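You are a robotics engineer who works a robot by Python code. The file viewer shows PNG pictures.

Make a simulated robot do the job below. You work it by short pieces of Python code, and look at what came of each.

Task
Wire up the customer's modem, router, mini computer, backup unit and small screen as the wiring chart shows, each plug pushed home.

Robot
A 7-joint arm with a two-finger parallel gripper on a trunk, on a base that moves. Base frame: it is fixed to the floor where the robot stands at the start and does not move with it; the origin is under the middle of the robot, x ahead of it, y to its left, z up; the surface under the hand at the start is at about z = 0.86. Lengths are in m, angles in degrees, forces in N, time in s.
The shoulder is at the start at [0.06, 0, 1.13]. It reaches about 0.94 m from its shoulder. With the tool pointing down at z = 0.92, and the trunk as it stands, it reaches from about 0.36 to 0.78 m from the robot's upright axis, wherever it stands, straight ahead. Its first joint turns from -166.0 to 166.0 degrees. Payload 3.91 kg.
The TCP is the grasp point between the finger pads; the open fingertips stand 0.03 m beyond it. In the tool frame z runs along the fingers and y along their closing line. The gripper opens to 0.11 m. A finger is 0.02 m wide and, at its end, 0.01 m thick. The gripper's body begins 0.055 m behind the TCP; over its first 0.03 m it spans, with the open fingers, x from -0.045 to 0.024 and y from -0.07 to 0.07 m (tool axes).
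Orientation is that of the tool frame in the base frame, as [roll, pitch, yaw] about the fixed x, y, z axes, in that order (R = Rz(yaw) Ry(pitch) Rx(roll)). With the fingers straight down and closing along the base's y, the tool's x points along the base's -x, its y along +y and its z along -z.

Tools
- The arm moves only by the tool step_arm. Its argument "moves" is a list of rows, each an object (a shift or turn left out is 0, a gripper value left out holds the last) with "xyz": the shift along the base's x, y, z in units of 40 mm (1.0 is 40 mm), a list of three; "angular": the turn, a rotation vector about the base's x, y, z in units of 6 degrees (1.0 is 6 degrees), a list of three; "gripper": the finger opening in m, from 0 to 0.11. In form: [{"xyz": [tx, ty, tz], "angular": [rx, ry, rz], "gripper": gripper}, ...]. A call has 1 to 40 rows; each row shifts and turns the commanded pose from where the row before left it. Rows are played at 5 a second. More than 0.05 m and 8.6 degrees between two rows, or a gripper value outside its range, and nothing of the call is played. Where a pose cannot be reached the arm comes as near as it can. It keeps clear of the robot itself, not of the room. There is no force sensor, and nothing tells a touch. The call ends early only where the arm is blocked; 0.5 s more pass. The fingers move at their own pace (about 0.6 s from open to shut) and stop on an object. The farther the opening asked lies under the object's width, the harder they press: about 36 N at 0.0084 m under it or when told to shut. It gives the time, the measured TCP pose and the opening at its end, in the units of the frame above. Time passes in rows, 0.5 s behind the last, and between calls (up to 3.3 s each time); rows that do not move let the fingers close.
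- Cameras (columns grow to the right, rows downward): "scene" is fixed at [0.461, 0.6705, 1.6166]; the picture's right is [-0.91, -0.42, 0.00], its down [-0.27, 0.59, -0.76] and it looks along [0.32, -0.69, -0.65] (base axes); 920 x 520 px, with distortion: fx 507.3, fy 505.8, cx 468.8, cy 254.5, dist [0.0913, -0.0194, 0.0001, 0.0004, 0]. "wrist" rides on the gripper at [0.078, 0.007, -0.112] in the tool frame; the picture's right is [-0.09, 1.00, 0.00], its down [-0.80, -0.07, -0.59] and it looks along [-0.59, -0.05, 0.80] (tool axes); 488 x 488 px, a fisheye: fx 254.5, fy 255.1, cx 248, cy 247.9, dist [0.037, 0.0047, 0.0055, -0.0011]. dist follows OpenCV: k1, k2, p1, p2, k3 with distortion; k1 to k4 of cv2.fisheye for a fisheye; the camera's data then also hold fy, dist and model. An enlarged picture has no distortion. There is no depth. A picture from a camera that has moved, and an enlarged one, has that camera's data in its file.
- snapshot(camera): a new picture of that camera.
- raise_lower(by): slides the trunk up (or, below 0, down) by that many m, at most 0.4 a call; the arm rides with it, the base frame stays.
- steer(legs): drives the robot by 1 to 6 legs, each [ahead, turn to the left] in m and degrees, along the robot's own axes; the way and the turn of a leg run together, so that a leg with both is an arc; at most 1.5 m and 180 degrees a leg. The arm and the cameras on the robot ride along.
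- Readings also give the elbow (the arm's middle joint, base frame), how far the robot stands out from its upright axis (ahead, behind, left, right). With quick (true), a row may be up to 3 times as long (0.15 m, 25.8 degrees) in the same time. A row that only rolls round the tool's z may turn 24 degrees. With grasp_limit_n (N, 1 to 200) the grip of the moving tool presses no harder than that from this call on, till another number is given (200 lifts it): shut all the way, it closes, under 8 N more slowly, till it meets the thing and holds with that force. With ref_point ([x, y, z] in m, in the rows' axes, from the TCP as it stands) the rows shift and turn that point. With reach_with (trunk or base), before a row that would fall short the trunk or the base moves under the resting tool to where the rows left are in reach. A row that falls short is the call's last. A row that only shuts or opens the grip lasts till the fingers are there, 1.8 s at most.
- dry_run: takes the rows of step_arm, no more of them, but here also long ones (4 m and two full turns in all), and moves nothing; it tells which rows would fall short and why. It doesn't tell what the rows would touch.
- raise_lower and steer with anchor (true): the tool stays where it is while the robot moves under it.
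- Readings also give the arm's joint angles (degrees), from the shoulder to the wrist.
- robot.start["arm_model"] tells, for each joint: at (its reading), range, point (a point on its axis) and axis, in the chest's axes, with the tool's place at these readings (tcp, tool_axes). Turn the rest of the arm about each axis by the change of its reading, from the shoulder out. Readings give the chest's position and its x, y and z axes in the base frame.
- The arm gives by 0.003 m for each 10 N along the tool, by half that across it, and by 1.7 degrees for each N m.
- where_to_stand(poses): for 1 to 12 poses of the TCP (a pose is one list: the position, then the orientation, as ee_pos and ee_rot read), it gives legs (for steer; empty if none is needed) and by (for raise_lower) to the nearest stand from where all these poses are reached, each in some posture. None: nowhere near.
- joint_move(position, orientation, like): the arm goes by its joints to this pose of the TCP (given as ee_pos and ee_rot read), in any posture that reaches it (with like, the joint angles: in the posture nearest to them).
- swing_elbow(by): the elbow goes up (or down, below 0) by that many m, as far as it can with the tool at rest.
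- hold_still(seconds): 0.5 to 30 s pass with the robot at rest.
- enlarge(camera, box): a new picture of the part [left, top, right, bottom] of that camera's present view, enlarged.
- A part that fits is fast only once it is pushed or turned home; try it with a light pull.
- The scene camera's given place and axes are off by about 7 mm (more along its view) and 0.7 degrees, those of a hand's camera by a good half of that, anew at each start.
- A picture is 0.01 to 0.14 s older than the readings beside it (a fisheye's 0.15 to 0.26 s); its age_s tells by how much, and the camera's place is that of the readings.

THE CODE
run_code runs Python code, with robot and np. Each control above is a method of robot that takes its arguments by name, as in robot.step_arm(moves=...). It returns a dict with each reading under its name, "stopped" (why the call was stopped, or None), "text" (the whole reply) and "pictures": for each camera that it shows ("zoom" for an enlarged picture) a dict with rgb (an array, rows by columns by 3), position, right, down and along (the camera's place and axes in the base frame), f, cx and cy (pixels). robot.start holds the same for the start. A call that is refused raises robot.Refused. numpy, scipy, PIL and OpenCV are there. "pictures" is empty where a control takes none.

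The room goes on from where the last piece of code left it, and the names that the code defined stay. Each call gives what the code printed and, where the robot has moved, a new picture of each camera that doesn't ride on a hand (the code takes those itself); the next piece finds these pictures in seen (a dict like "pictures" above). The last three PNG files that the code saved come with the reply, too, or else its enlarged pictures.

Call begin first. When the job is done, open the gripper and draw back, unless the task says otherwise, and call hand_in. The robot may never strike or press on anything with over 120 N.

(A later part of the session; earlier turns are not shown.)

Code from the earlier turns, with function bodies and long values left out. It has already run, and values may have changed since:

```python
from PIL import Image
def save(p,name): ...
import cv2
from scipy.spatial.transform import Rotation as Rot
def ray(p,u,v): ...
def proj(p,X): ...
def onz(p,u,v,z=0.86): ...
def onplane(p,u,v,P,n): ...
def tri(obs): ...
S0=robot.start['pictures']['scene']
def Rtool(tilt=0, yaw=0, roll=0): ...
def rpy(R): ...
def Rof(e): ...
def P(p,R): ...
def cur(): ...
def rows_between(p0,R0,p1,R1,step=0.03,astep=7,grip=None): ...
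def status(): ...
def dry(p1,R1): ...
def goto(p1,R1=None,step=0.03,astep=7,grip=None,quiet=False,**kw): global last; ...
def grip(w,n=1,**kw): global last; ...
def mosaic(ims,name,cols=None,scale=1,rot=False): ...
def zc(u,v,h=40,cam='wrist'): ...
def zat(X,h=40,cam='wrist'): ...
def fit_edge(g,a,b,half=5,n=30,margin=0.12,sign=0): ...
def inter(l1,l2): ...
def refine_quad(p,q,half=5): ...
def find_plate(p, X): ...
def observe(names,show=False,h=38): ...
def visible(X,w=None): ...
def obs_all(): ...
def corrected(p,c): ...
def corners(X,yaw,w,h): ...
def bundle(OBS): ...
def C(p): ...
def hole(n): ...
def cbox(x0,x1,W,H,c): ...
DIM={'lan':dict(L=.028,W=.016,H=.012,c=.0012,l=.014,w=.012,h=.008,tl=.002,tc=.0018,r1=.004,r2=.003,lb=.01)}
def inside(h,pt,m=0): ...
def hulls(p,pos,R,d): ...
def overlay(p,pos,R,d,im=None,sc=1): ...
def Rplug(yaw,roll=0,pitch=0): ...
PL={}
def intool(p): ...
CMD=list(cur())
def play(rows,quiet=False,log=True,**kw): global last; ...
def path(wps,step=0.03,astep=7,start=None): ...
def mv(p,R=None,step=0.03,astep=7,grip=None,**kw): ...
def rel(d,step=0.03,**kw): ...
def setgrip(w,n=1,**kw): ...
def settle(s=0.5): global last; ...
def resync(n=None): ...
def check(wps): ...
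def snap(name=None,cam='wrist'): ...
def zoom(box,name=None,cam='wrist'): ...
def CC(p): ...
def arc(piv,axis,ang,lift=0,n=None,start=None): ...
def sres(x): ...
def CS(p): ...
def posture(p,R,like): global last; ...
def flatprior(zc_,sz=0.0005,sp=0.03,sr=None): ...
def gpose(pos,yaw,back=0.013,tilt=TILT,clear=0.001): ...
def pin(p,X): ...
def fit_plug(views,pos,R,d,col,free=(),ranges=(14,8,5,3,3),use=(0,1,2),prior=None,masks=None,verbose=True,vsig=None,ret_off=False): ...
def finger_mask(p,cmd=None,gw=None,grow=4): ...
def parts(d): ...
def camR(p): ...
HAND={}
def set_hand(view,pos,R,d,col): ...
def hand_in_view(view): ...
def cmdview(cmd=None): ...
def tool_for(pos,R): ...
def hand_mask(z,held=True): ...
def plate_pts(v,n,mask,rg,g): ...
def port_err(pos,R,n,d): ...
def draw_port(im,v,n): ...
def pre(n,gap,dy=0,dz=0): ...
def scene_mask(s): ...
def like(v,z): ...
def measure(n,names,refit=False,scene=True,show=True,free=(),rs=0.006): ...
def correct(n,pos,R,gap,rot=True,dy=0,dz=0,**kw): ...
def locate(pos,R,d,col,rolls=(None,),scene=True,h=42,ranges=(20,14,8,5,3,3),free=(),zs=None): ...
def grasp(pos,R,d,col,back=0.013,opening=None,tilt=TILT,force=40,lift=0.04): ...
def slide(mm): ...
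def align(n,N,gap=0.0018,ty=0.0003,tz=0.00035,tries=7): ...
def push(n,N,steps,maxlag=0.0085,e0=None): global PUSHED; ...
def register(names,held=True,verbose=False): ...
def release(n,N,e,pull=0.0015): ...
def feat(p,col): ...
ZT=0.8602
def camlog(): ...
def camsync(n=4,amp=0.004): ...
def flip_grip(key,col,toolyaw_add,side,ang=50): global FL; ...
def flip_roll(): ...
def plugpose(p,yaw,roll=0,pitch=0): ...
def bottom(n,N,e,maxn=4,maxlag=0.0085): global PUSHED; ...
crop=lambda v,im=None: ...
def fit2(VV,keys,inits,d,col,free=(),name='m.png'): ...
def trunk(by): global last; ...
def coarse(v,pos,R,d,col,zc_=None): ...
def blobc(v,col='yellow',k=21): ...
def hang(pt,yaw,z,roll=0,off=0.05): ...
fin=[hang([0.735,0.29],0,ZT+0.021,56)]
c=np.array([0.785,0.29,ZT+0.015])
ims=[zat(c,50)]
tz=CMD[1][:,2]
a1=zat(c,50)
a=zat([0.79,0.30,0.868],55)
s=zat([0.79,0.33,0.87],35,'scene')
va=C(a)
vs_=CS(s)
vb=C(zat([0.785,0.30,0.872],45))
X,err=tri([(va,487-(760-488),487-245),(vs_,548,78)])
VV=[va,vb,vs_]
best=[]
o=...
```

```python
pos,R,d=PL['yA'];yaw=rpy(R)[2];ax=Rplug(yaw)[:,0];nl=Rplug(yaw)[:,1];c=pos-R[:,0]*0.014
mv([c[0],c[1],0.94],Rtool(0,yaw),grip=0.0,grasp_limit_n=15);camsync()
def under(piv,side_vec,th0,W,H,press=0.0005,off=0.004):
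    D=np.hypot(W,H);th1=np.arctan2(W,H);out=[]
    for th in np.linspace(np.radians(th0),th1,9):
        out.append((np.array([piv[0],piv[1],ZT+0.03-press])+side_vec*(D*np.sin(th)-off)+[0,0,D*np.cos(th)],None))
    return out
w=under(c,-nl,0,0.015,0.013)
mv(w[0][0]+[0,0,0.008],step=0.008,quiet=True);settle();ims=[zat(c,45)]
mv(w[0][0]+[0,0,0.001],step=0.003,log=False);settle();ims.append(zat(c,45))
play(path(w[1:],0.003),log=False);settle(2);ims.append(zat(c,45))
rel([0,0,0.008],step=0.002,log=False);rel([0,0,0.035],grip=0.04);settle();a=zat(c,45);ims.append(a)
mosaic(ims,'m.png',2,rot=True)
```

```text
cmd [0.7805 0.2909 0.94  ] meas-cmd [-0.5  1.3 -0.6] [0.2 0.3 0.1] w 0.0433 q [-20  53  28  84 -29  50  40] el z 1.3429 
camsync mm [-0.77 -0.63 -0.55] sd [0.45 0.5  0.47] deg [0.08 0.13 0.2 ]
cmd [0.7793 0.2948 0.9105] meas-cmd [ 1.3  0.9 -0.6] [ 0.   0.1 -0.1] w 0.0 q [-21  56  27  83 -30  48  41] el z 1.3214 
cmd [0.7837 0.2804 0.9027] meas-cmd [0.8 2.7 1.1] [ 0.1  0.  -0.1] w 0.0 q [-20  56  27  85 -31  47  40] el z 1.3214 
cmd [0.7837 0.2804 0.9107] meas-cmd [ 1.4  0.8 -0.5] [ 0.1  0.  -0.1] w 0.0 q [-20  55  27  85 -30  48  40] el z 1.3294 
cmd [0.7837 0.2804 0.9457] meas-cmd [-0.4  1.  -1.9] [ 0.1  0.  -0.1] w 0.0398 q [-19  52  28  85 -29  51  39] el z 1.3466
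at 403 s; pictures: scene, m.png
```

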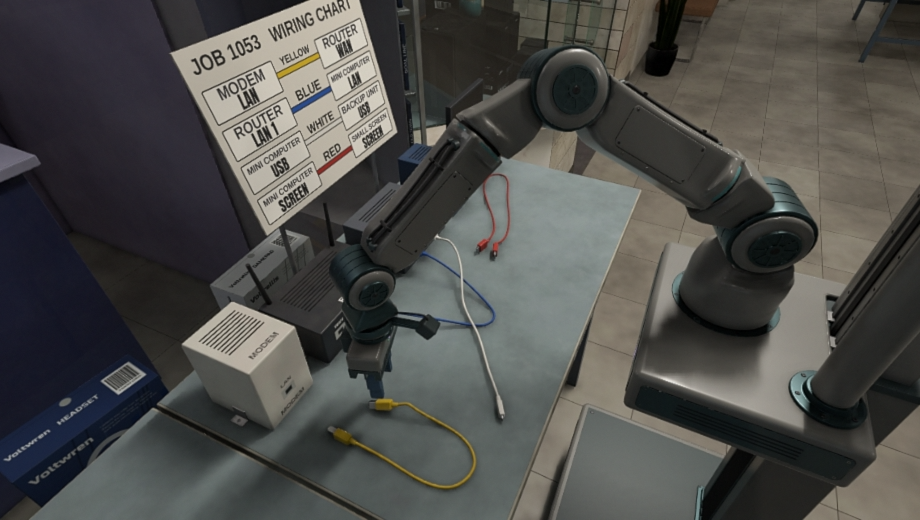

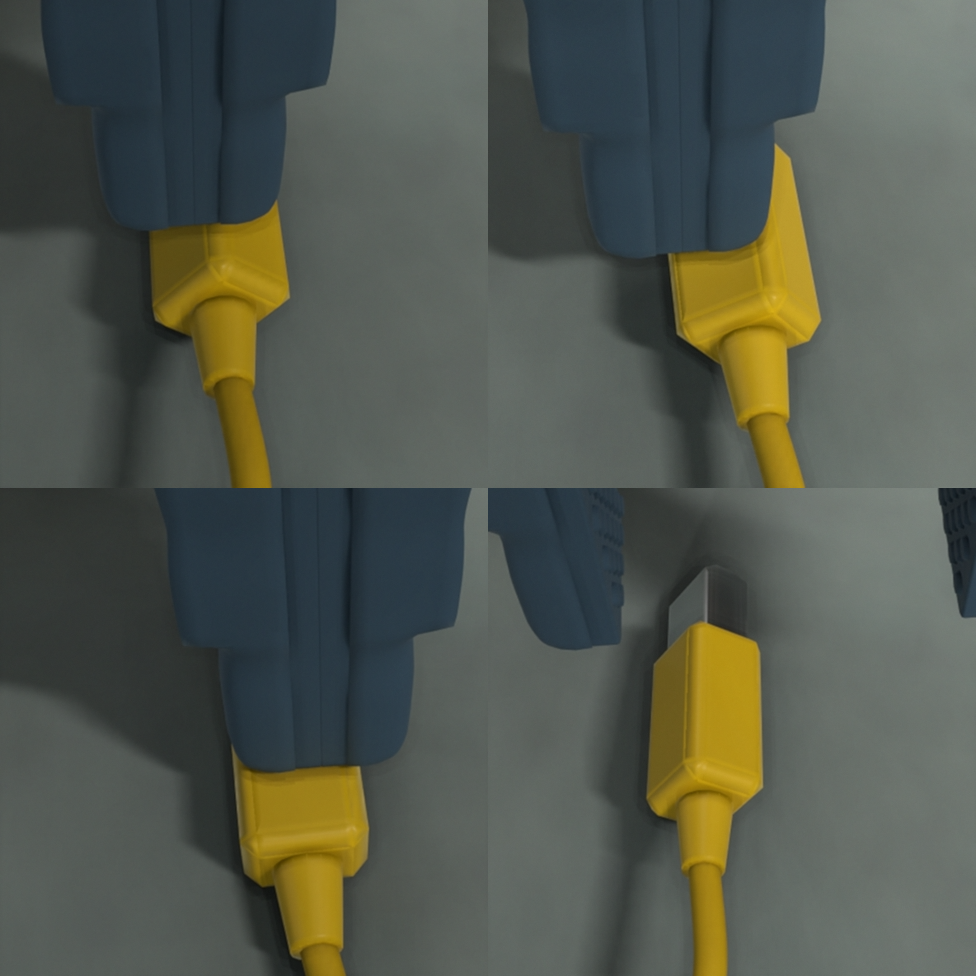

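```python
pos,R,d=PL['yA'];c=pos-R[:,0]*0.014
mv([c[0]-0.02,c[1]-0.005,0.94],Rtool(30,rpy(R)[2]),grip=0.026);settle()
v=CC(zat(c,42));s=CS(zat(c,20,'scene'))
pos,R,d=fit_plug([v,s],pos,R,d,'yellow',vsig=[.05,.6],masks=[finger_mask(v),finger_mask(s,grow=6)|scene_mask(s)],ranges=(20,14,8,5,3,3))
PL['yA']=(pos,R,d)
def fingers_low(P_,R_,gw):
    V=np.array([[x,sg*(gw/2+y),0.03] for x in(-0.01,0.01) for y in(0,0.01) for sg in(-1,1)]);return (P_+V@R_.T)[:,2].min()-ZT
def body_low(P_,R_):
    V=np.array([[x,y,z] for x in(-0.045,0.024) for y in(-0.072,0.072) for z in(-0.055,-0.085)]+[[0.1,y,z] for y in(-0.015,0.025) for z in (-0.10,-0.13)]);return (P_+V@R_.T)[:,2].min()-ZT
def rolled_pose(c,yaw,roll,gw,tilt=30,clear=0.0008):
    Rt=Rtool(tilt,yaw,roll);up=Rplug(yaw,roll)[:,2]
    P_=c-Rt[:,2]*0.03;P_=P_+up*(clear-fingers_low(P_,Rt,gw))/up[2];return P_,Rt
yaw=rpy(R)[2];c=pos-R[:,0]*0.014
g,Rg=rolled_pose(c,yaw,-22,0.024);print(g,body_low(g,Rg),'tip above centre',(g+Rg[:,2]*0.03-c)*1e3)
up=Rplug(yaw,-22)[:,2]
check([(g+up*0.025,Rg),(g,Rg)])
mv(g+up*0.025,Rg,grip=0.024);mv(g,step=0.005);settle()
a0=zat(c,42)
mosaic([overlay(v,pos,R,d),a0],'m.png',rot=True)
```

```text
cmd [0.7605 0.2859 0.94  ] meas-cmd [ 0.2  0.4 -1.6] [-0.1  0.4  0.1] w 0.0263 q [-53  41 -13 110 -58   6  85] el z 1.4016 
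n [140, 150] med px [0.35, 0.26] pos [0.792  0.2957 0.869 ] rpy [-56.5  12.5  14.9] {} [[-0.0, -0.0, 0.0], [0.1, 0.1, -0.0]]
[0.7616 0.2984 0.898 ] 0.04383138897009409 tip above centre [-0.1872  0.7055  1.8067]
every row is in reach
cmd [0.7592 0.3075 0.9211] meas-cmd [ 1.6 -0.2 -1.4] [-0.  0.  0.] w 0.0241 q [-58  50  -9  98 -57  33  81] el z 1.3554 
cmd [0.7616 0.2984 0.898 ] meas-cmd [ 1.3  0.4 -0.7] [0.  0.2 0.2] w 0.0241 q [-59  52 -11  99 -59  30  84] el z 1.3433
at 408 s; pictures: scene, m.png
```

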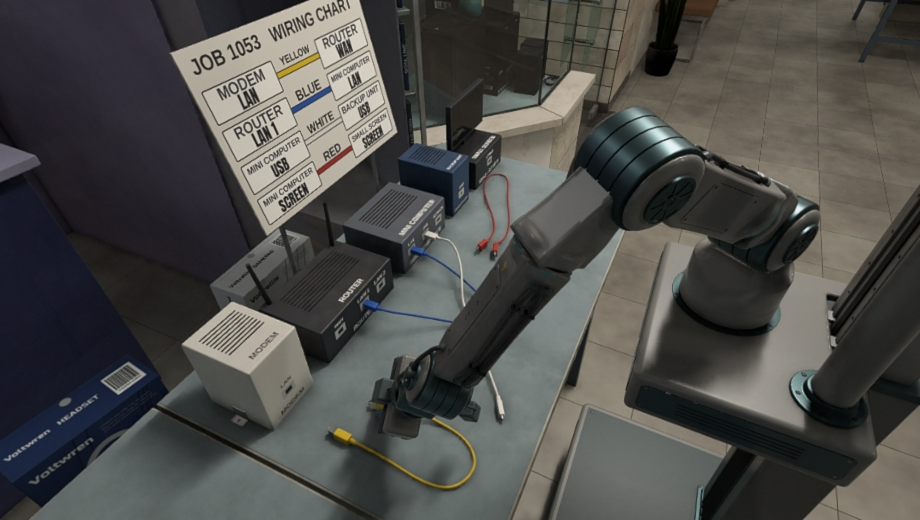

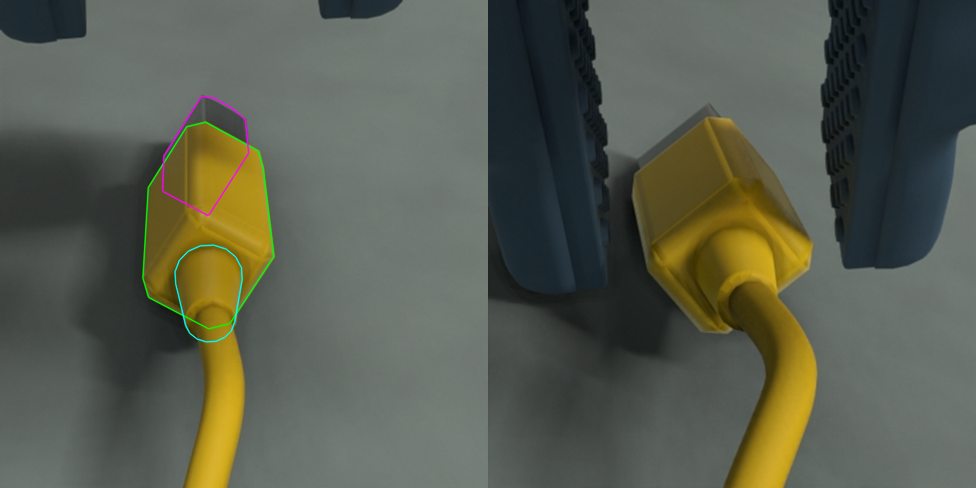

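```python
setgrip(0,grasp_limit_n=6,log=False);settle()
a1=zat(c,42);v=CC(a1)
o=fit_plug([v],pos,R,d,'yellow',masks=[finger_mask(v,grow=1)],ranges=(20,14,8,5,3,3),prior=lambda p,R_,d:np.array([(p-pos)@R[:,0]/0.0005]))
mosaic([a1,overlay(v,*o)],'m.png',rot=True)
```

```text
cmd [0.7616 0.2984 0.898 ] meas-cmd [ 1.5  0.8 -1.2] [ 0.   0.2 -0. ] w 0.0185 q [-59  52 -11  98 -59  30  84] el z 1.3433 
n [83] med px [0.58] pos [0.7922 0.2963 0.8707] rpy [-49.9  15.8  12.1] {}
at 409 s; pictures: scene, m.png
```

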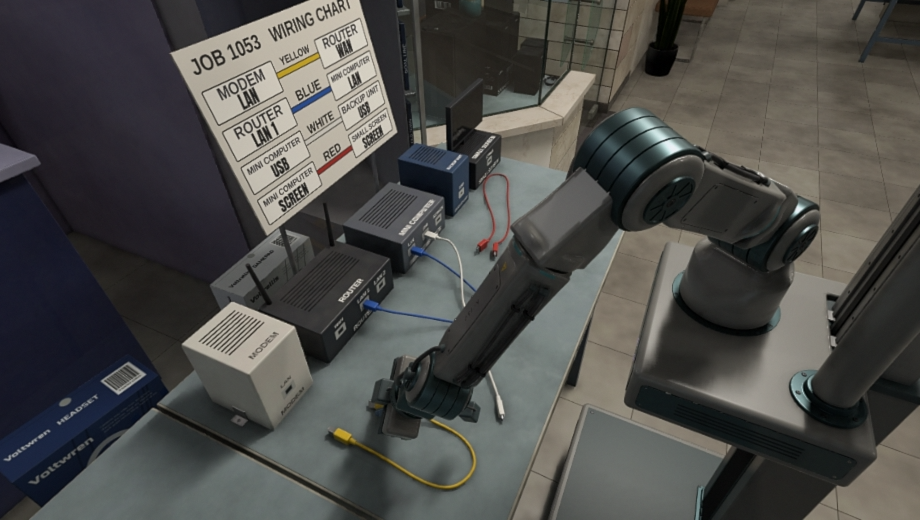

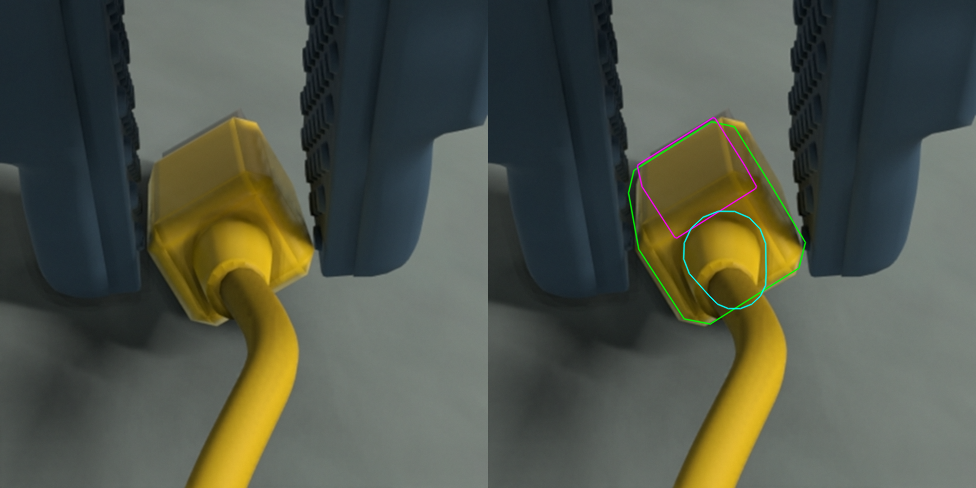

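```python
pos,R,d=o;c=pos-R[:,0]*0.014;ax=Rplug(yaw)[:,0]
play(path(arc(c,ax,22)),log=False);settle();ims=[zat(c,42)]
h=fingers_low(*CMD,0.018);print('finger clearance',h)
rel([0,0,-(h-0.001)*0.5],step=0.0015,log=False);settle();ims.append(zat(c,42))
rel([0,0,-(h-0.001)*0.5],step=0.0015,log=False);settle();ims.append(zat(c,42))
mosaic(ims,'m.png',rot=True)
```

```text
cmd [0.7641 0.2893 0.8997] meas-cmd [ 1.3  1.  -0.9] [-0.2  0.4 -0. ] w 0.0185 q [-59  48 -20 108 -64   2  97] el z 1.369 
finger clearance 0.008548561753156214
cmd [0.7641 0.2893 0.896 ] meas-cmd [0.7 1.1 1.5] [-0.  -0.2 -0.1] w 0.0184 q [-62  50 -24 108 -63  -1  98] el z 1.3606 
cmd [0.7641 0.2893 0.8922] meas-cmd [ 0.2 -0.4  0.9] [-0.  -0.3 -0.1] w 0.0145 q [-62  50 -24 108 -62  -2  98] el z 1.3551
at 414 s; pictures: scene, m.png
```

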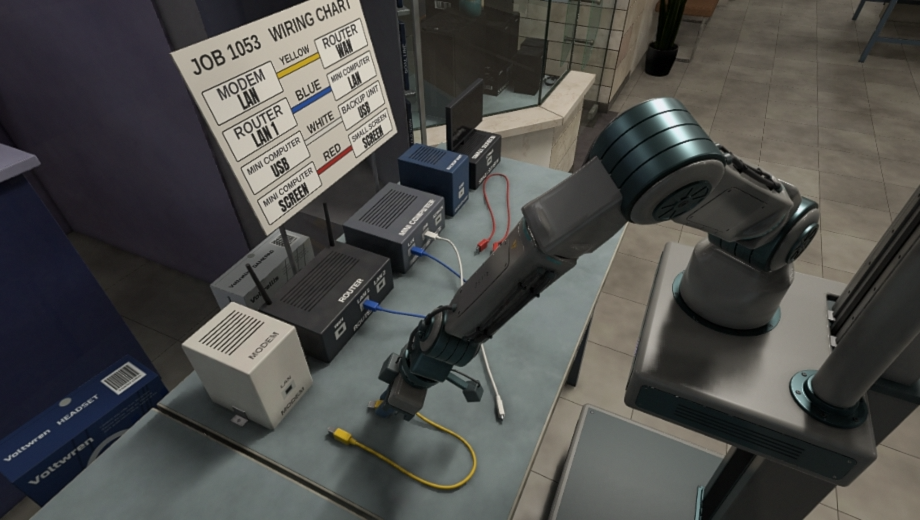

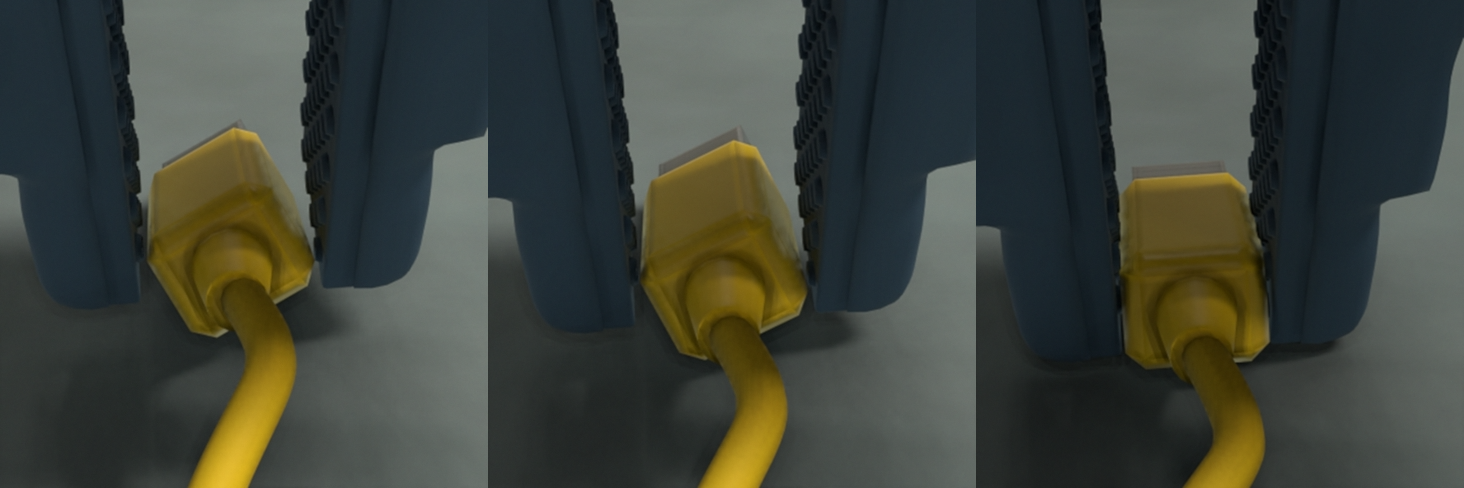

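```python
setgrip(0,grasp_limit_n=40,log=False);settle()
v=CC(zat(c,42))
R0=Rplug(yaw,0,7);p0=np.array([c[0],c[1],ZT+0.0065])+R0[:,0]*0.014
p0=coarse(v,p0,R0,d,'yellow') if False else p0
def pr(p,R,d):
    V=np.array([[x,y,z] for x in(0,-d['L']) for y in(-d['W']/2,d['W']/2) for z in(-d['H']/2,d['H']/2)])
    return np.array([((p+V@R.T)[:,2].min()-ZT)/0.0004,R[:,1]@CMD[1][:,0]/0.003,R[:,1]@CMD[1][:,2]/0.003])
pos,R,d=fit_plug([v],p0,R0,d,'yellow',masks=[finger_mask(v,grow=1)],ranges=(24,20,14,8,5,3,3),prior=pr)
set_hand(v,pos,R,d,'yellow');im0=overlay(v,pos,R,d)[::-1,::-1]
rel([0,0,0.05],step=0.015)
def inhand(n_views,refit_sig=0.002,rs=0.1):
    """fit the held plug from the wrist view and scene views at several tool poses"""
    V=[];mk=[];sg=[];P0,R0_=None,None
    for p_,R_ in n_views:
        mv(p_,R_,step=0.02,astep=5,quiet=True);settle()
        w_=snap();u=CC(w_);pp,RR=hand_in_view(u)
        s=CS(zat(pp,20,'scene'));m=scene_mask(s)
        # express the scene camera in the frame of the wrist camera
        Rc=camR(C(w_));t=(C(w_)['position']*0.6+u['position']*0.4)
        q=dict(s);q['position']=Rc.T@(s['position']-t);q['right'],q['down'],q['along']=(Rc.T@camR(s)).T
        V.append(q);mk.append(m);sg.append(0.5)
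    a=zat(pp-RR[:,0]*0.008,40);m=finger_mask(CC(a),grow=1);q=dict(a);q['position']=np.zeros(3);q['right'],q['down'],q['along']=np.eye(3)
    V.append(q);mk.append(m);sg.append(0.01)
    p0,R0=HAND['p'].copy(),HAND['R'].copy();ty=(camR(u).T@CMD[1])[:,1]
    pr=lambda p,R,d:np.r_[Rot.from_matrix(R@R0.T).as_rotvec()/rs,(p-p0)/refit_sig/2,R[:,0]@ty/0.004,R[:,2]@ty/0.004]
    p1,R1,_=fit_plug(V,p0,R0,HAND['d'],HAND['col'],masks=mk,vsig=sg,ranges=(16,12,8,5,3,3),prior=pr)
    print('in-hand change mm',np.round(R0.T@(p1-p0)*1e3,2),'deg',np.round(rpy(R0.T@R1),2))
    HAND.update(p=p1,R=R1)
    print('plug now',hand_in_view(u)[0],np.round(rpy(hand_in_view(u)[1]),1))
    mosaic([crop(v,overlay(v,p1+o,R1,HAND['d'])) if v.get('cam')=='scene' else overlay(v,p1+o,R1,HAND['d'])[::-1,::-1] for v,o in zip(V,fit_plug.off)],'m.png',3 if len(V)!=4 else 2)
inhand([plugpose([0.80,0.25,0.93],45),plugpose([0.82,0.20,0.93],30)])
Image.fromarray(im0.copy()).save('g.png')
```

```text
cmd [0.7641 0.2893 0.8922] meas-cmd [ 0.4 -0.1  1. ] [-0.3 -0.1 -0.2] w 0.0137 q [-61  50 -23 107 -63  -1  98] el z 1.3569 
n [52] med px [0.16] pos [0.7911 0.2967 0.8666] rpy [-0.  12.6 14.9] {} 
cmd [0.7641 0.2893 0.9422] meas-cmd [ 1.4  0.4 -0.7] [-0.3  0.1 -0.1] w 0.0137 q [-51  41  -9 108 -62  10  90] el z 1.4011 
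n [130, 137, 78] med px [0.39, 0.57, 0.61] pos [ 0.0036 -0.0149  0.1735] rpy [-168.5  -75.2   75. ] {} [[-0.5, 0.4, -0.4], [0.4, -0.3, 0.3], [0.0, -0.0, 0.0]]
in-hand change mm [ 1.48 -0.42  0.54] deg [ 0.01 -3.38 -0.03]
plug now [0.8215 0.2004 0.9305] [ 0.  -3.4 30. ]
at 421 s; pictures: scene, m.png, g.png
```

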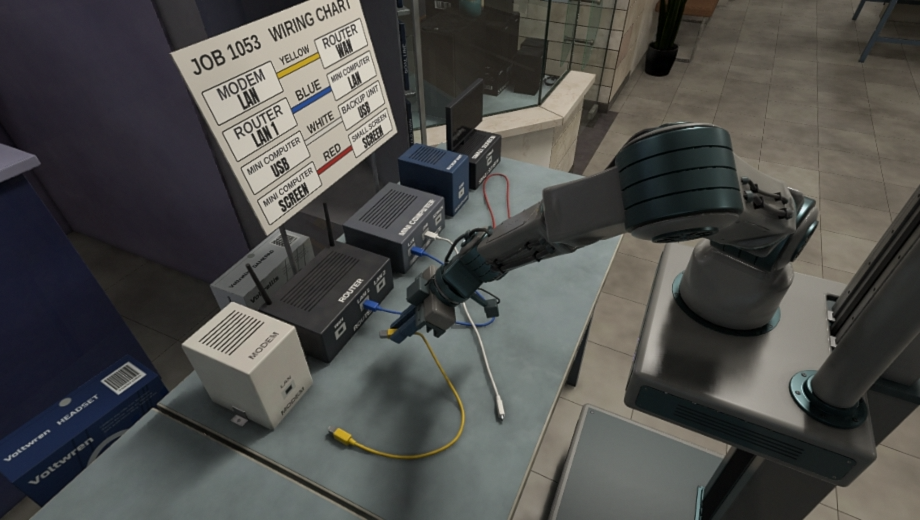

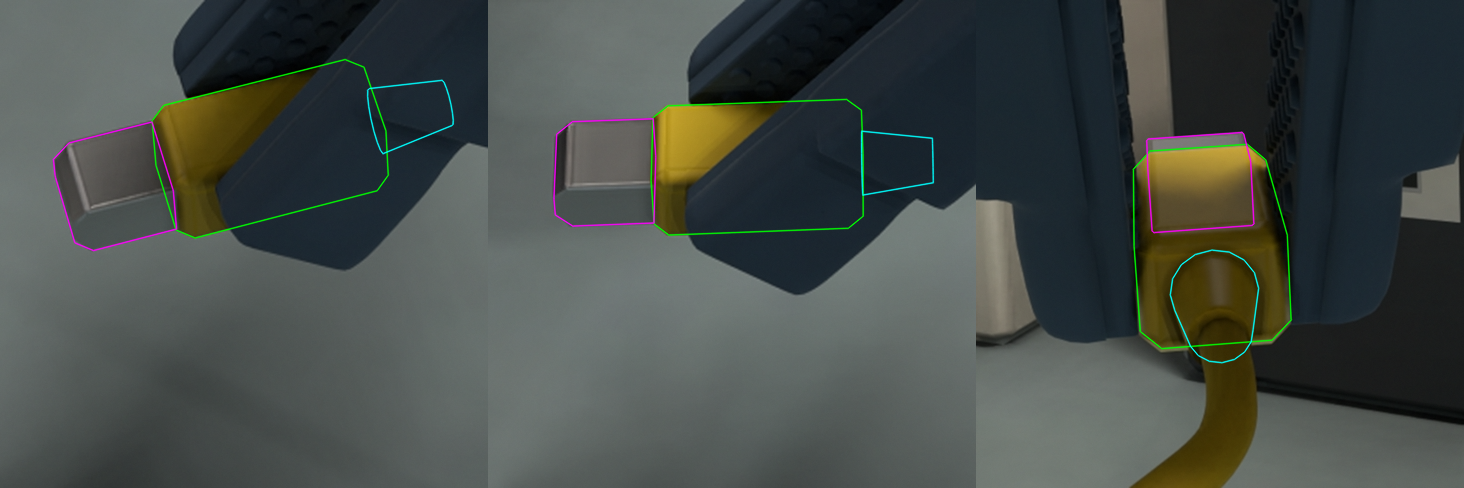

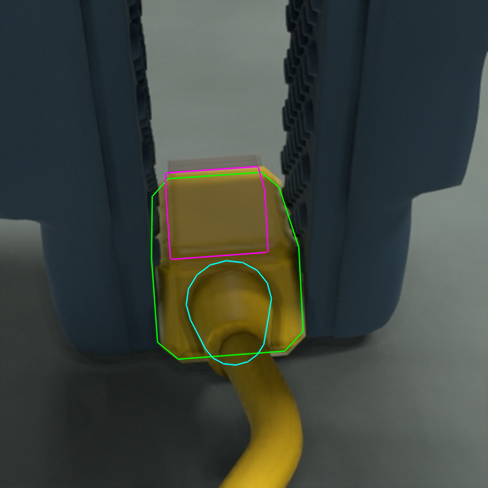

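```python
p1,R1=pre('rW',0.04,0,0.008);p2,R2=pre('rW',0.010)
check([(p1,R1),(p2,R2)])
mv(p1,R1,step=0.02,astep=5);mv(p2,R2,step=0.012);settle()
N=['rW','rL1','mo','rL2']
e,an,pos,R=align('rW',N)
PUSHED=e[0]
e,an,pos,R=push('rW',N,[0.005])
```

```text
every row is in reach
cmd [0.8278 0.2152 0.9373] meas-cmd [ 0.  -0.7 -0.9] [-0.   0.2 -0.3] w 0.0137 q [-67  52 -39 109 -37  -2  86] el z 1.3527 
cmd [0.8578 0.2144 0.9293] meas-cmd [ 1.5  0.1 -0.7] [-0.1  0.1 -0.1] w 0.0137 q [-61  53 -35 104 -38   0  84] el z 1.3437 
tip err mm [-8.3   0.02 -1.56] ang [-0.08  0.1  -0.03]
tip err mm [-2.79  0.14  0.16] ang [ 0.02  0.1  -0.05]
tip err mm [-2.79  0.14  0.16] ang [ 0.02  0.1  -0.05]
tip err mm [ 1.8   0.01 -0.45] ang [ 0.08  0.05 -0.05]
   depth 1.8 lag 0.4
tip err mm [ 1.8   0.01 -0.45] ang [ 0.08  0.05 -0.05]
at 427 s; pictures: scene, m.png
```

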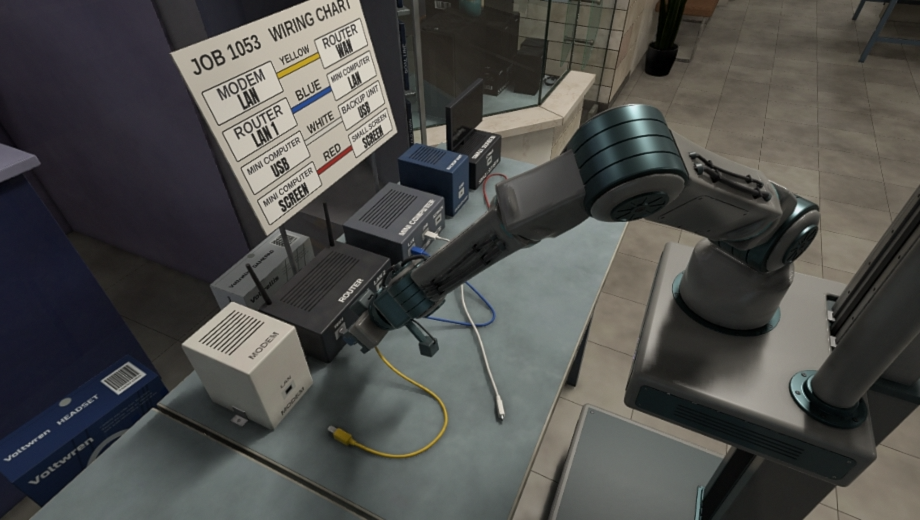

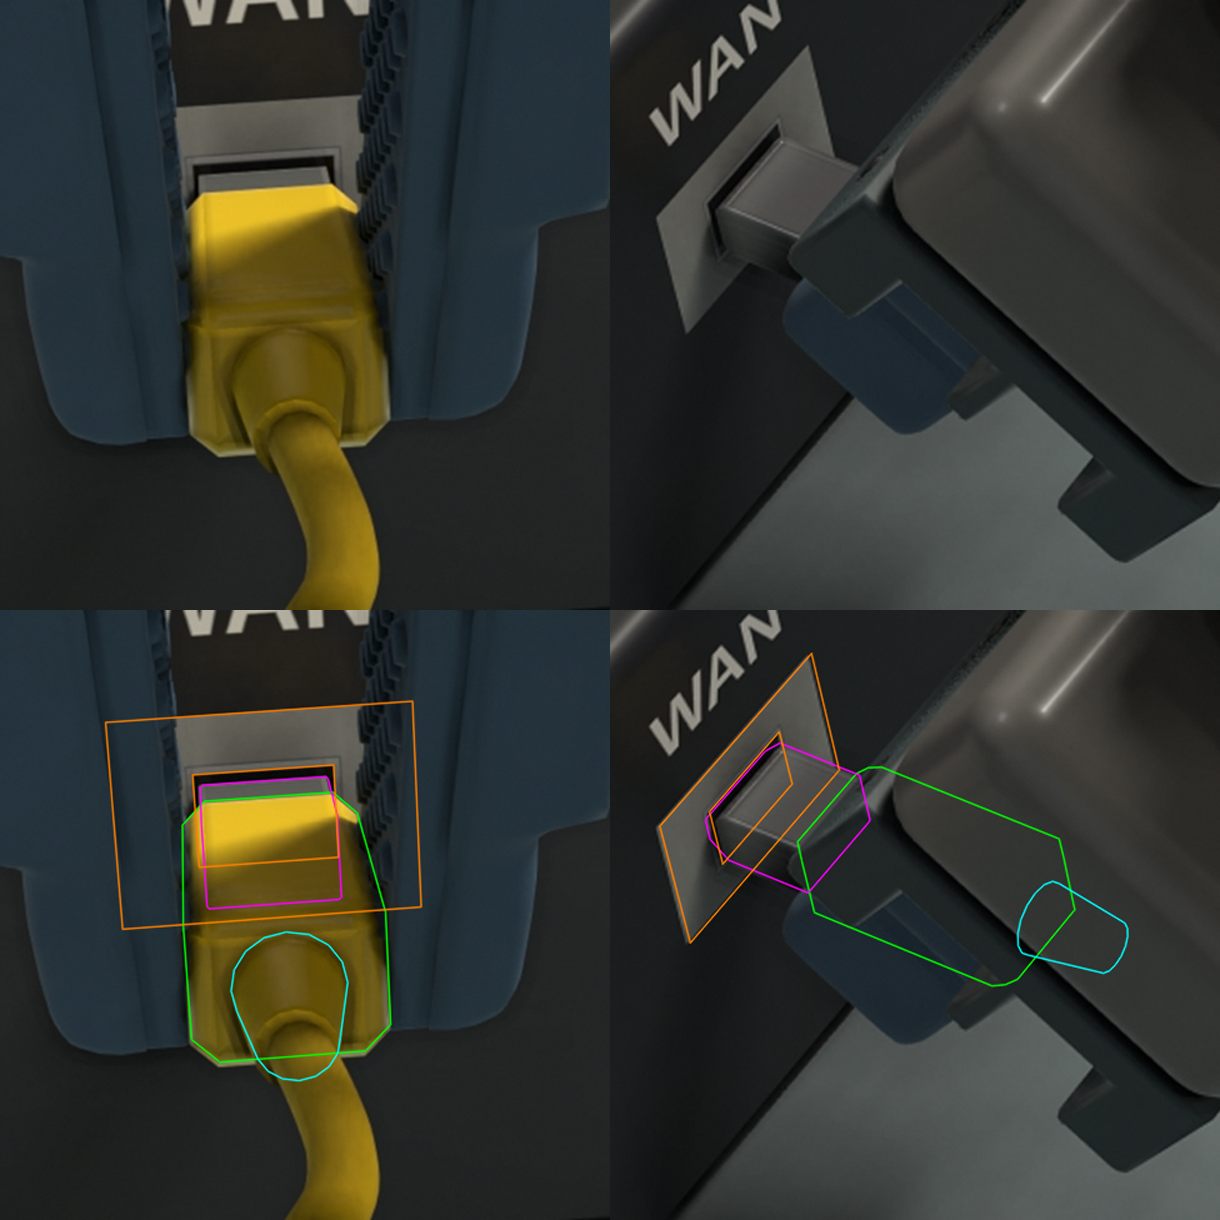

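```python
e,an,pos,R=push('rW',N,[0.005,0.004,0.003,0.002,0.0015,0.001,0.001,0.001,0.001])
if e[0]>0.0115: e=bottom('rW',N,e)
```

```text
tip err mm [ 5.27  0.09 -0.35] ang [ 0.02  0.27 -0.13]
   depth 5.3 lag 1.9
tip err mm [ 8.22  0.1  -0.42] ang [-0.12  0.23 -0.16]
   depth 8.2 lag 3.0
cmd [0.8813 0.2138 0.9308] meas-cmd [-4.8  0.8 -1.4] [-0.1  0.4 -0.2] w 0.0137 q [-56  53 -31 100 -38   2  82] el z 1.344 
tip err mm [ 9.2   0.07 -0.45] ang [-0.15  0.34 -0.09]
   depth 9.2 lag 5.0
cmd [0.8833 0.2138 0.9308] meas-cmd [-5.5  0.9  0.1] [-0.1  0.5 -0.2] w 0.0137 q [-56  53 -31 100 -39   3  82] el z 1.3416 
tip err mm [10.18  0.02 -0.53] ang [-0.13  0.6  -0.  ]
   depth 10.2 lag 6.0
cmd [0.8848 0.2137 0.9308] meas-cmd [-4.3  0.3  0.7] [0.  0.5 0. ] w 0.0137 q [-55  53 -30  99 -39   3  82] el z 1.3451 
tip err mm [13.32  0.08 -0.37] ang [ 0.01  0.41 -0.11]
   depth 13.3 lag 4.4
cmd [0.8858 0.2137 0.9308] meas-cmd [-5.2  0.3  0.7] [-0.1  0.5 -0.1] w 0.0137 q [-55  53 -30  99 -39   3  82] el z 1.3451 
tip err mm [13.66  0.15 -0.31] ang [-0.03  0.57 -0.22]
   depth 13.7 lag 5.0
tip err mm [13.66  0.15 -0.31] ang [-0.03  0.57 -0.22]
cmd [0.8868 0.2137 0.9308] meas-cmd [-3.8  0.7 -2.3] [-0.1  0.7 -0.2] w 0.0137 q [-55  53 -30  99 -39   3  81] el z 1.3451 
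tip err mm [14.24  0.18 -0.29] ang [-0.07  0.62 -0.26]
   depth 14.24 lag 5.5
cmd [0.8878 0.2137 0.9308] meas-cmd [-4.9  0.7 -2.3] [-0.1  0.6 -0.1] w 0.0137 q [-55  53 -30  99 -39   3  81] el z 1.3451 
tip err mm [14.24  0.16 -0.45] ang [-0.19  0.81 -0.26]
   depth 14.24 lag 6.5
at 436 s; pictures: scene, m.png
```

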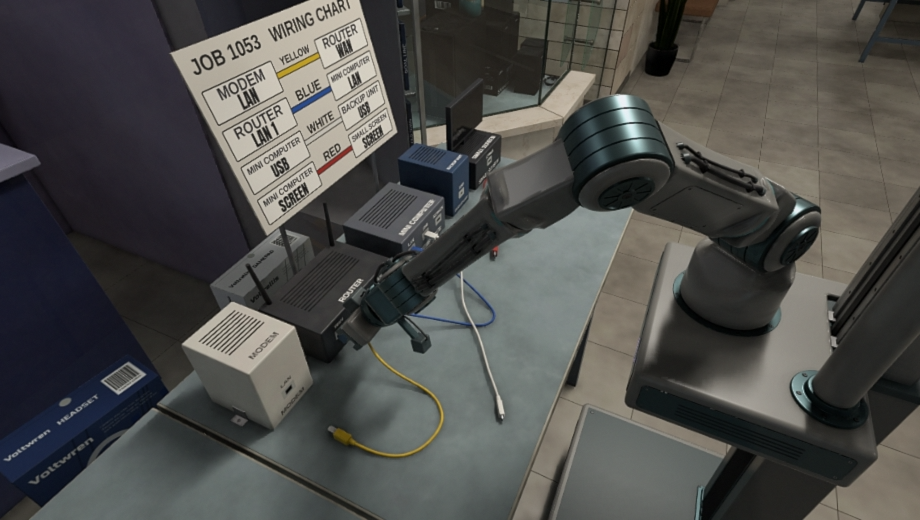

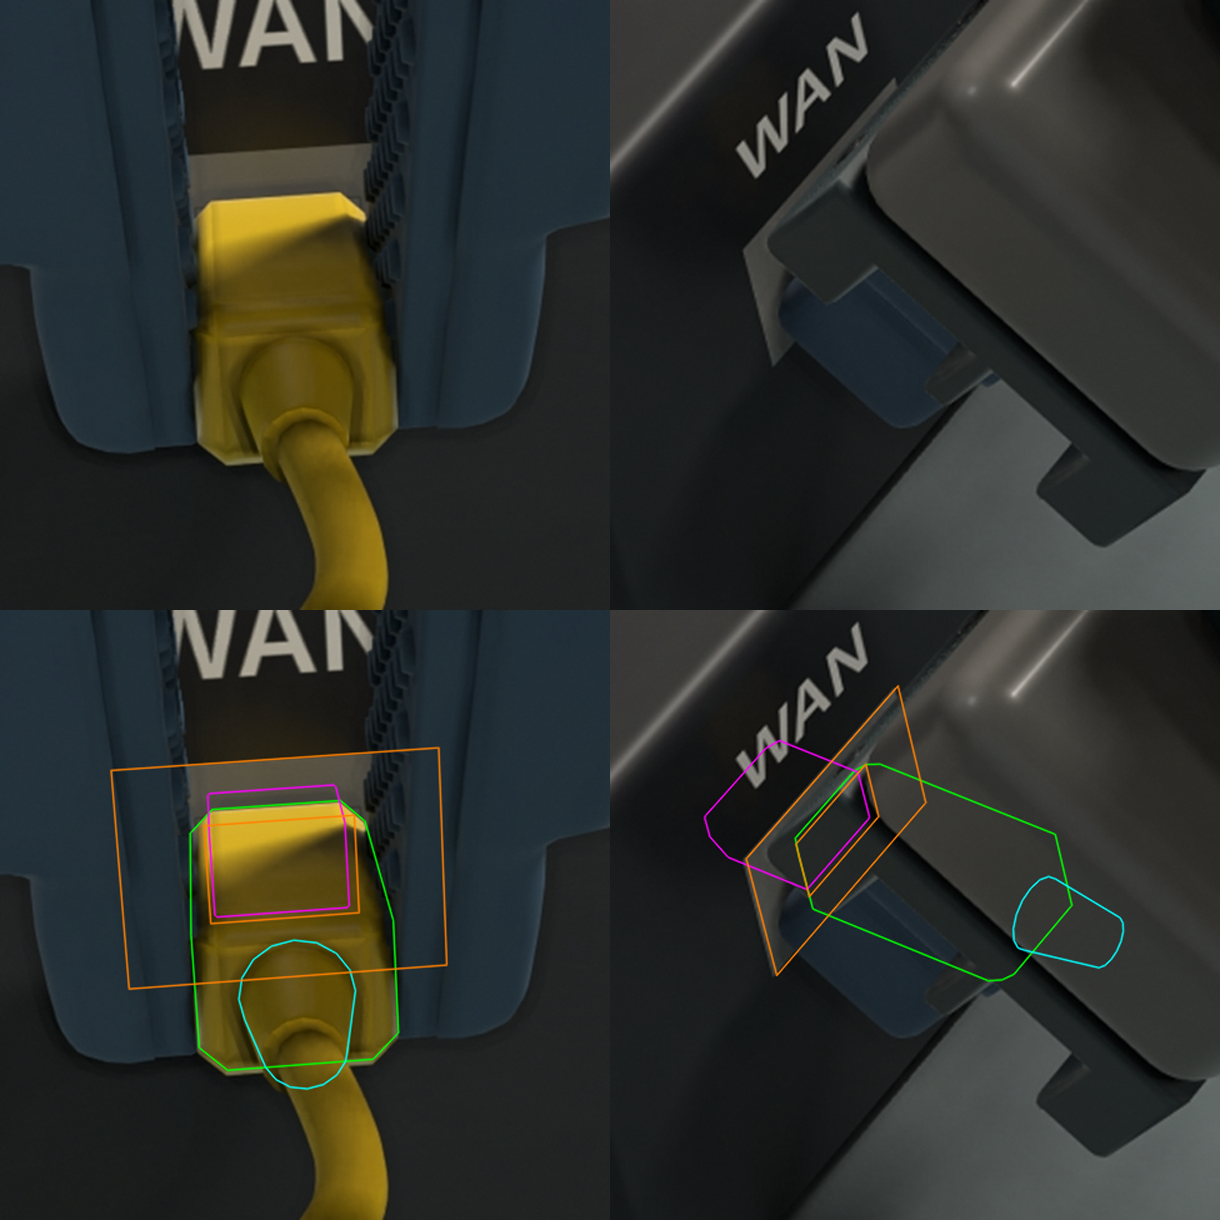

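```python
release('rW',N,e)
im_rel=np.array(Image.open('m.png'));Image.fromarray(im_rel).save('r.png')
X=onz(CS(S0),342,437,0.868);print(X)
mv([X[0]-0.03,X[1]-0.01,0.955],Rtool(15,0),grip=0.06);settle()
va=C(zat(X,45))
mv([X[0]-0.02,X[1]-0.04,0.96],Rtool(25,50));settle()
vb=C(zat(X,45));vs_=CS(zat(X,22,'scene'))
mosaic([va['rgb'][::-1,::-1],vb['rgb'][::-1,::-1],crop(vs_)],'m.png')
```

```text
cmd [0.8798 0.2139 0.9308] meas-cmd [ 3.   0.4 -2.6] [ 0.1  0.3 -0. ] w 0.0137 q [-56  53 -31 100 -38   2  82] el z 1.3437 
after light pull: tip err mm [14.24  0.14 -0.27] ang [ 0.04  0.19 -0.18]
cmd [0.8002 0.2143 1.008 ] meas-cmd [ 1.6  0.5 -2. ] [ 0.1 -0.2 -0.2] w 0.0256 q [-70  40 -40 114 -37   5  82] el z 1.4133 
[0.8109 0.3658 0.868 ]
cmd [0.7809 0.3558 0.955 ] meas-cmd [ 1.4  1.7 -0.4] [-0.3  0.2  0. ] w 0.0597 q [-43  50   4  82 -22  40  62] el z 1.3569 
cmd [0.7909 0.3258 0.96  ] meas-cmd [ 0.6  1.6 -0.4] [ 0.  -0.3  0.2] w 0.0597 q [-21  46  24  97 -36  18  16] el z 1.3835
at 446 s; pictures: scene, r.png, m.png
```

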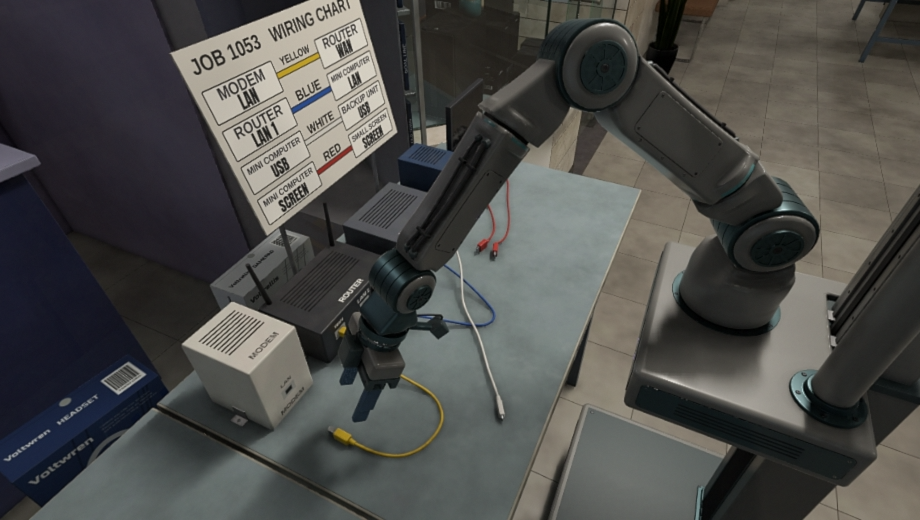

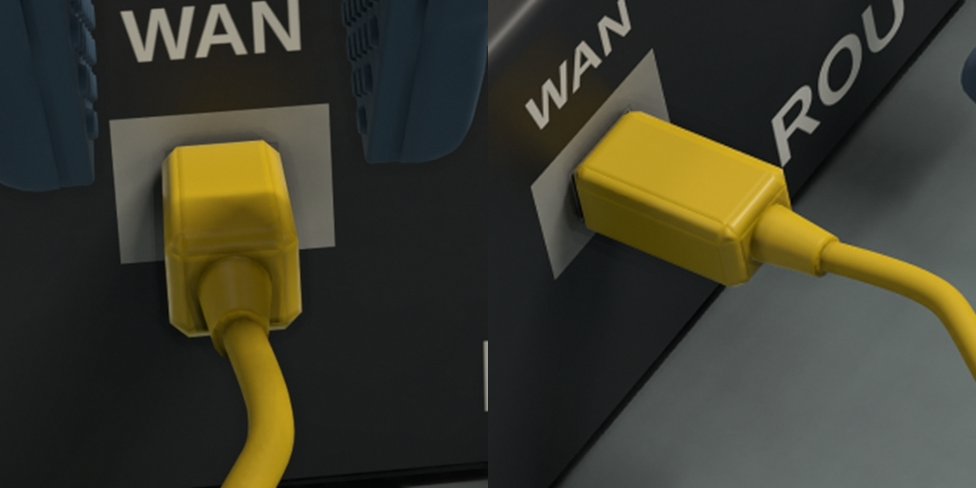

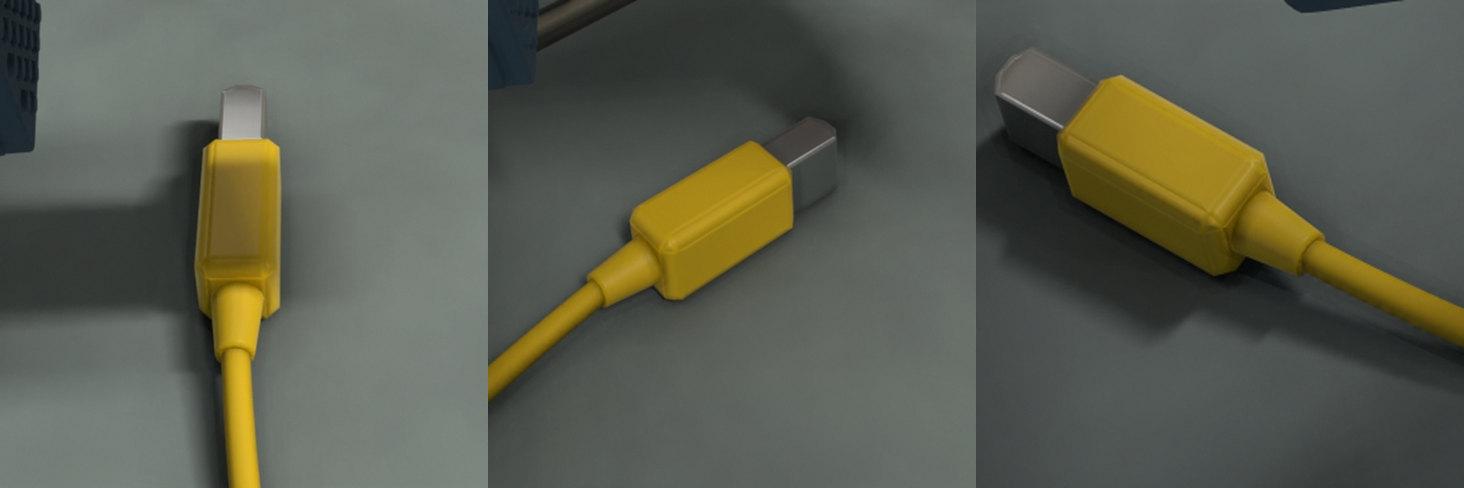

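```python
VV=[va,vb,vs_]
PL['yB']=fit_plug(VV,X+[0.014,0,0],Rplug(-3,90),DIM['lan'],'yellow',vsig=[.6,.6,.4],ranges=(30,24,16,12,8,5,4,3,3))
def rc_pose(RC,th,phi,g,press=0.0,a=None):
    """tool pose with the leading finger's inner tip edge on the contact point; th = plug's roll from on-edge, phi = tool lean (leading finger higher)"""
    d=RC['d'];a=RC['a'] if a is None else a;t=np.radians(th);s=RC['s']
    cp=RC['piv']+s*(-a*np.cos(t)+d['W']*np.sin(t))+np.array([0,0,d['W']*np.cos(t)+a*np.sin(t)-press])
    Rt=Rot.from_rotvec(RC['ax']*RC['side']*phi,degrees=True).as_matrix()@Rtool(0,RC['yaw']+RC['ta'])
    u=Rt[:,1]*np.sign(Rt[:,1]@s)
    return cp-u*g/2-Rt[:,2]*0.03,Rt
def rc_prepare(key,col,side,ta=0,a=0.0035,phi=20,g=0.0225):
    global RC
    pos,R,d=PL[key];yaw=rpy(R)[2];c=pos-R[:,0]*0.014
    mv([c[0],c[1],0.94],Rtool(0,yaw+ta),grip=0.035);camsync()
    v=CC(zat(c,42));pos=coarse(v,pos,R,d,col)
    pos,R,d=fit_plug([v],pos,R,d,col,prior=flatprior(ZT+d['W']/2,0.0002,0.01),masks=[finger_mask(v,grow=3)],ranges=(20,14,8,5,3,3))
    PL[key]=(pos,R,d);yaw=rpy(R)[2];ax=Rplug(yaw)[:,0];s=Rplug(yaw)[:,1]*side;c=pos-ax*0.014
    RC=dict(d=d,a=a,s=s,ax=ax,side=side,yaw=yaw,ta=ta,c=c,piv=np.array([c[0],c[1],ZT])+s*d['H']/2,col=col,phi=phi,g=g)
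    p,Rt=rc_pose(RC,0,phi,g,-0.003)
    check([(p+[0,0,0.02],Rt),(p,Rt),rc_pose(RC,45,phi,g)])
    mv(p+[0,0,0.02],Rt,grip=g,quiet=True);mv(p,step=0.005);settle()
    print('finger clearance at 45',fingers_low(*rc_pose(RC,45,phi,g,0.001),g))
    mosaic([overlay(v,pos,R,d),zat(c,42)],'m.png',rot=True)
rc_prepare('yB','yellow',+1)
```

```text
n [149, 174, 220] med px [0.58, 0.13, 0.36] pos [0.824  0.3639 0.8682] rpy [91.8  0.1 -4.2] {} [[0.0, -1.1, -0.1], [-0.2, 0.9, 0.1], [0.1, 0.1, -0.0]]
cmd [0.81  0.365 0.94 ] meas-cmd [-0.2  1.8 -0.8] [ 0.2  0.3 -0.2] w 0.0347 q [-34  61  14  62 -14  59  53] el z 1.2958 
camsync mm [ 0.12  1.54 -1.22] sd [0.76 0.41 0.2 ] deg [ 0.15  0.24 -0.14]
n [198] med px [0.38] pos [0.8231 0.3638 0.8677] rpy [90.9  0.  -4.1] {} 
every row is in reach
cmd [0.8079 0.347  0.9025] meas-cmd [1.3 1.3 0.9] [-0.1 -0.6 -0.1] w 0.0226 q [-21  58  24  81 -10  31  43] el z 1.3109 
finger clearance at 45 0.0009658207938669783
at 456 s; pictures: scene, m.png
```

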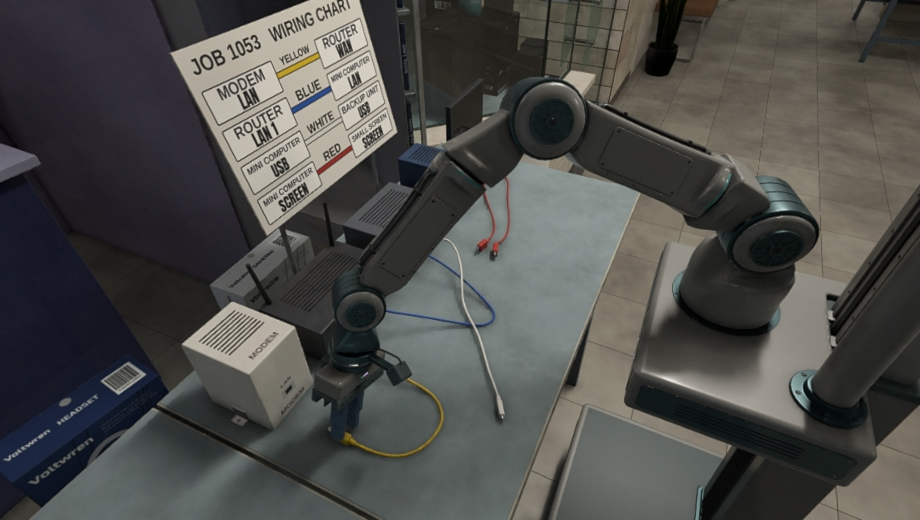

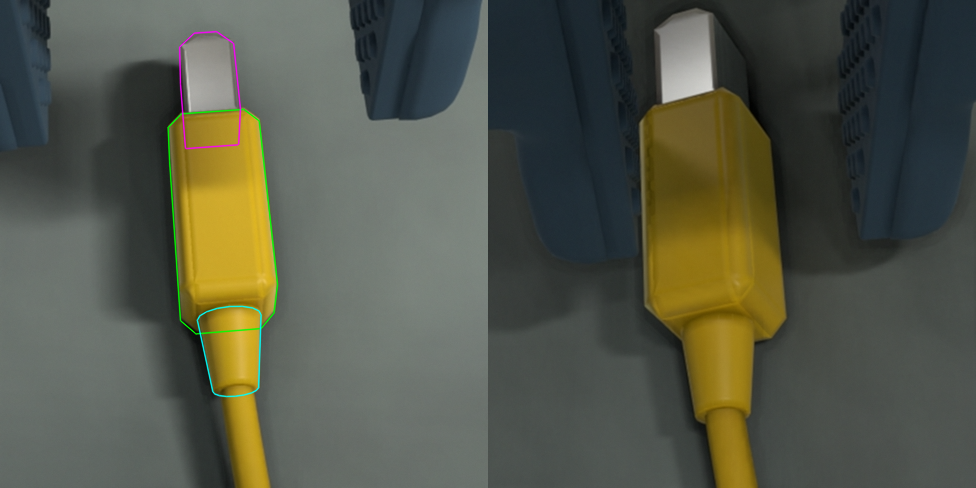

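```python
def draw_fingers(im,v,gw=None):
    P_,R_=v['cmd'];gw=v['gw'] if gw is None else gw
    for sg in(-1,1):
        V=np.array([[x,sg*gw/2,z] for x,z in((0.01,0.0),(0.01,0.03),(-0.01,0.03),(-0.01,0.0))])
        cv2.polylines(im,[np.round(pin(v,P_+V@R_.T)*16).astype(np.int32)],False,(255,255,255),1,cv2.LINE_AA,4)
    return im
def rc_look(th=0,show=True):
    pos,R,d=RC.get('last') or PL[RCK]
    v=CC(zat(RC['c'],42))
    R0=Rot.from_rotvec(-RC['ax']*RC['side']*th,degrees=True).as_matrix()@PL[RCK][1]
    p0=RC['piv']+Rot.from_rotvec(-RC['ax']*RC['side']*th,degrees=True).as_matrix()@(PL[RCK][0]-RC['piv'])
    pr=lambda p,R_,d:np.array([(p-p0)@RC['ax']/0.0005,R_[2,0]/0.02])
    pos,R,d=fit_plug([v],p0,R0,d,RC['col'],masks=[finger_mask(v,grow=1)],ranges=(20,14,8,5,3,3),prior=pr)
    c=pos-R[:,0]*0.014;print('centre vs plan: side %.1f up %.1f'%((c-(p0-R0[:,0]*0.014))@RC['s']*1e3,(c-(p0-R0[:,0]*0.014))[2]*1e3))
    return [v['rgb'],draw_fingers(overlay(v,pos,R,d),v)],(pos,R,d)
RCK='yB'
ims,o=rc_look();mosaic(ims,'m.png',rot=True,scale=1.4)
```

```text
n [203] med px [0.54] pos [0.8238 0.3625 0.8677] rpy [90.9  0.6 -4.5] {} 
centre vs plan: side -1.2 up 0.2
at 456 s; pictures: m.png
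```

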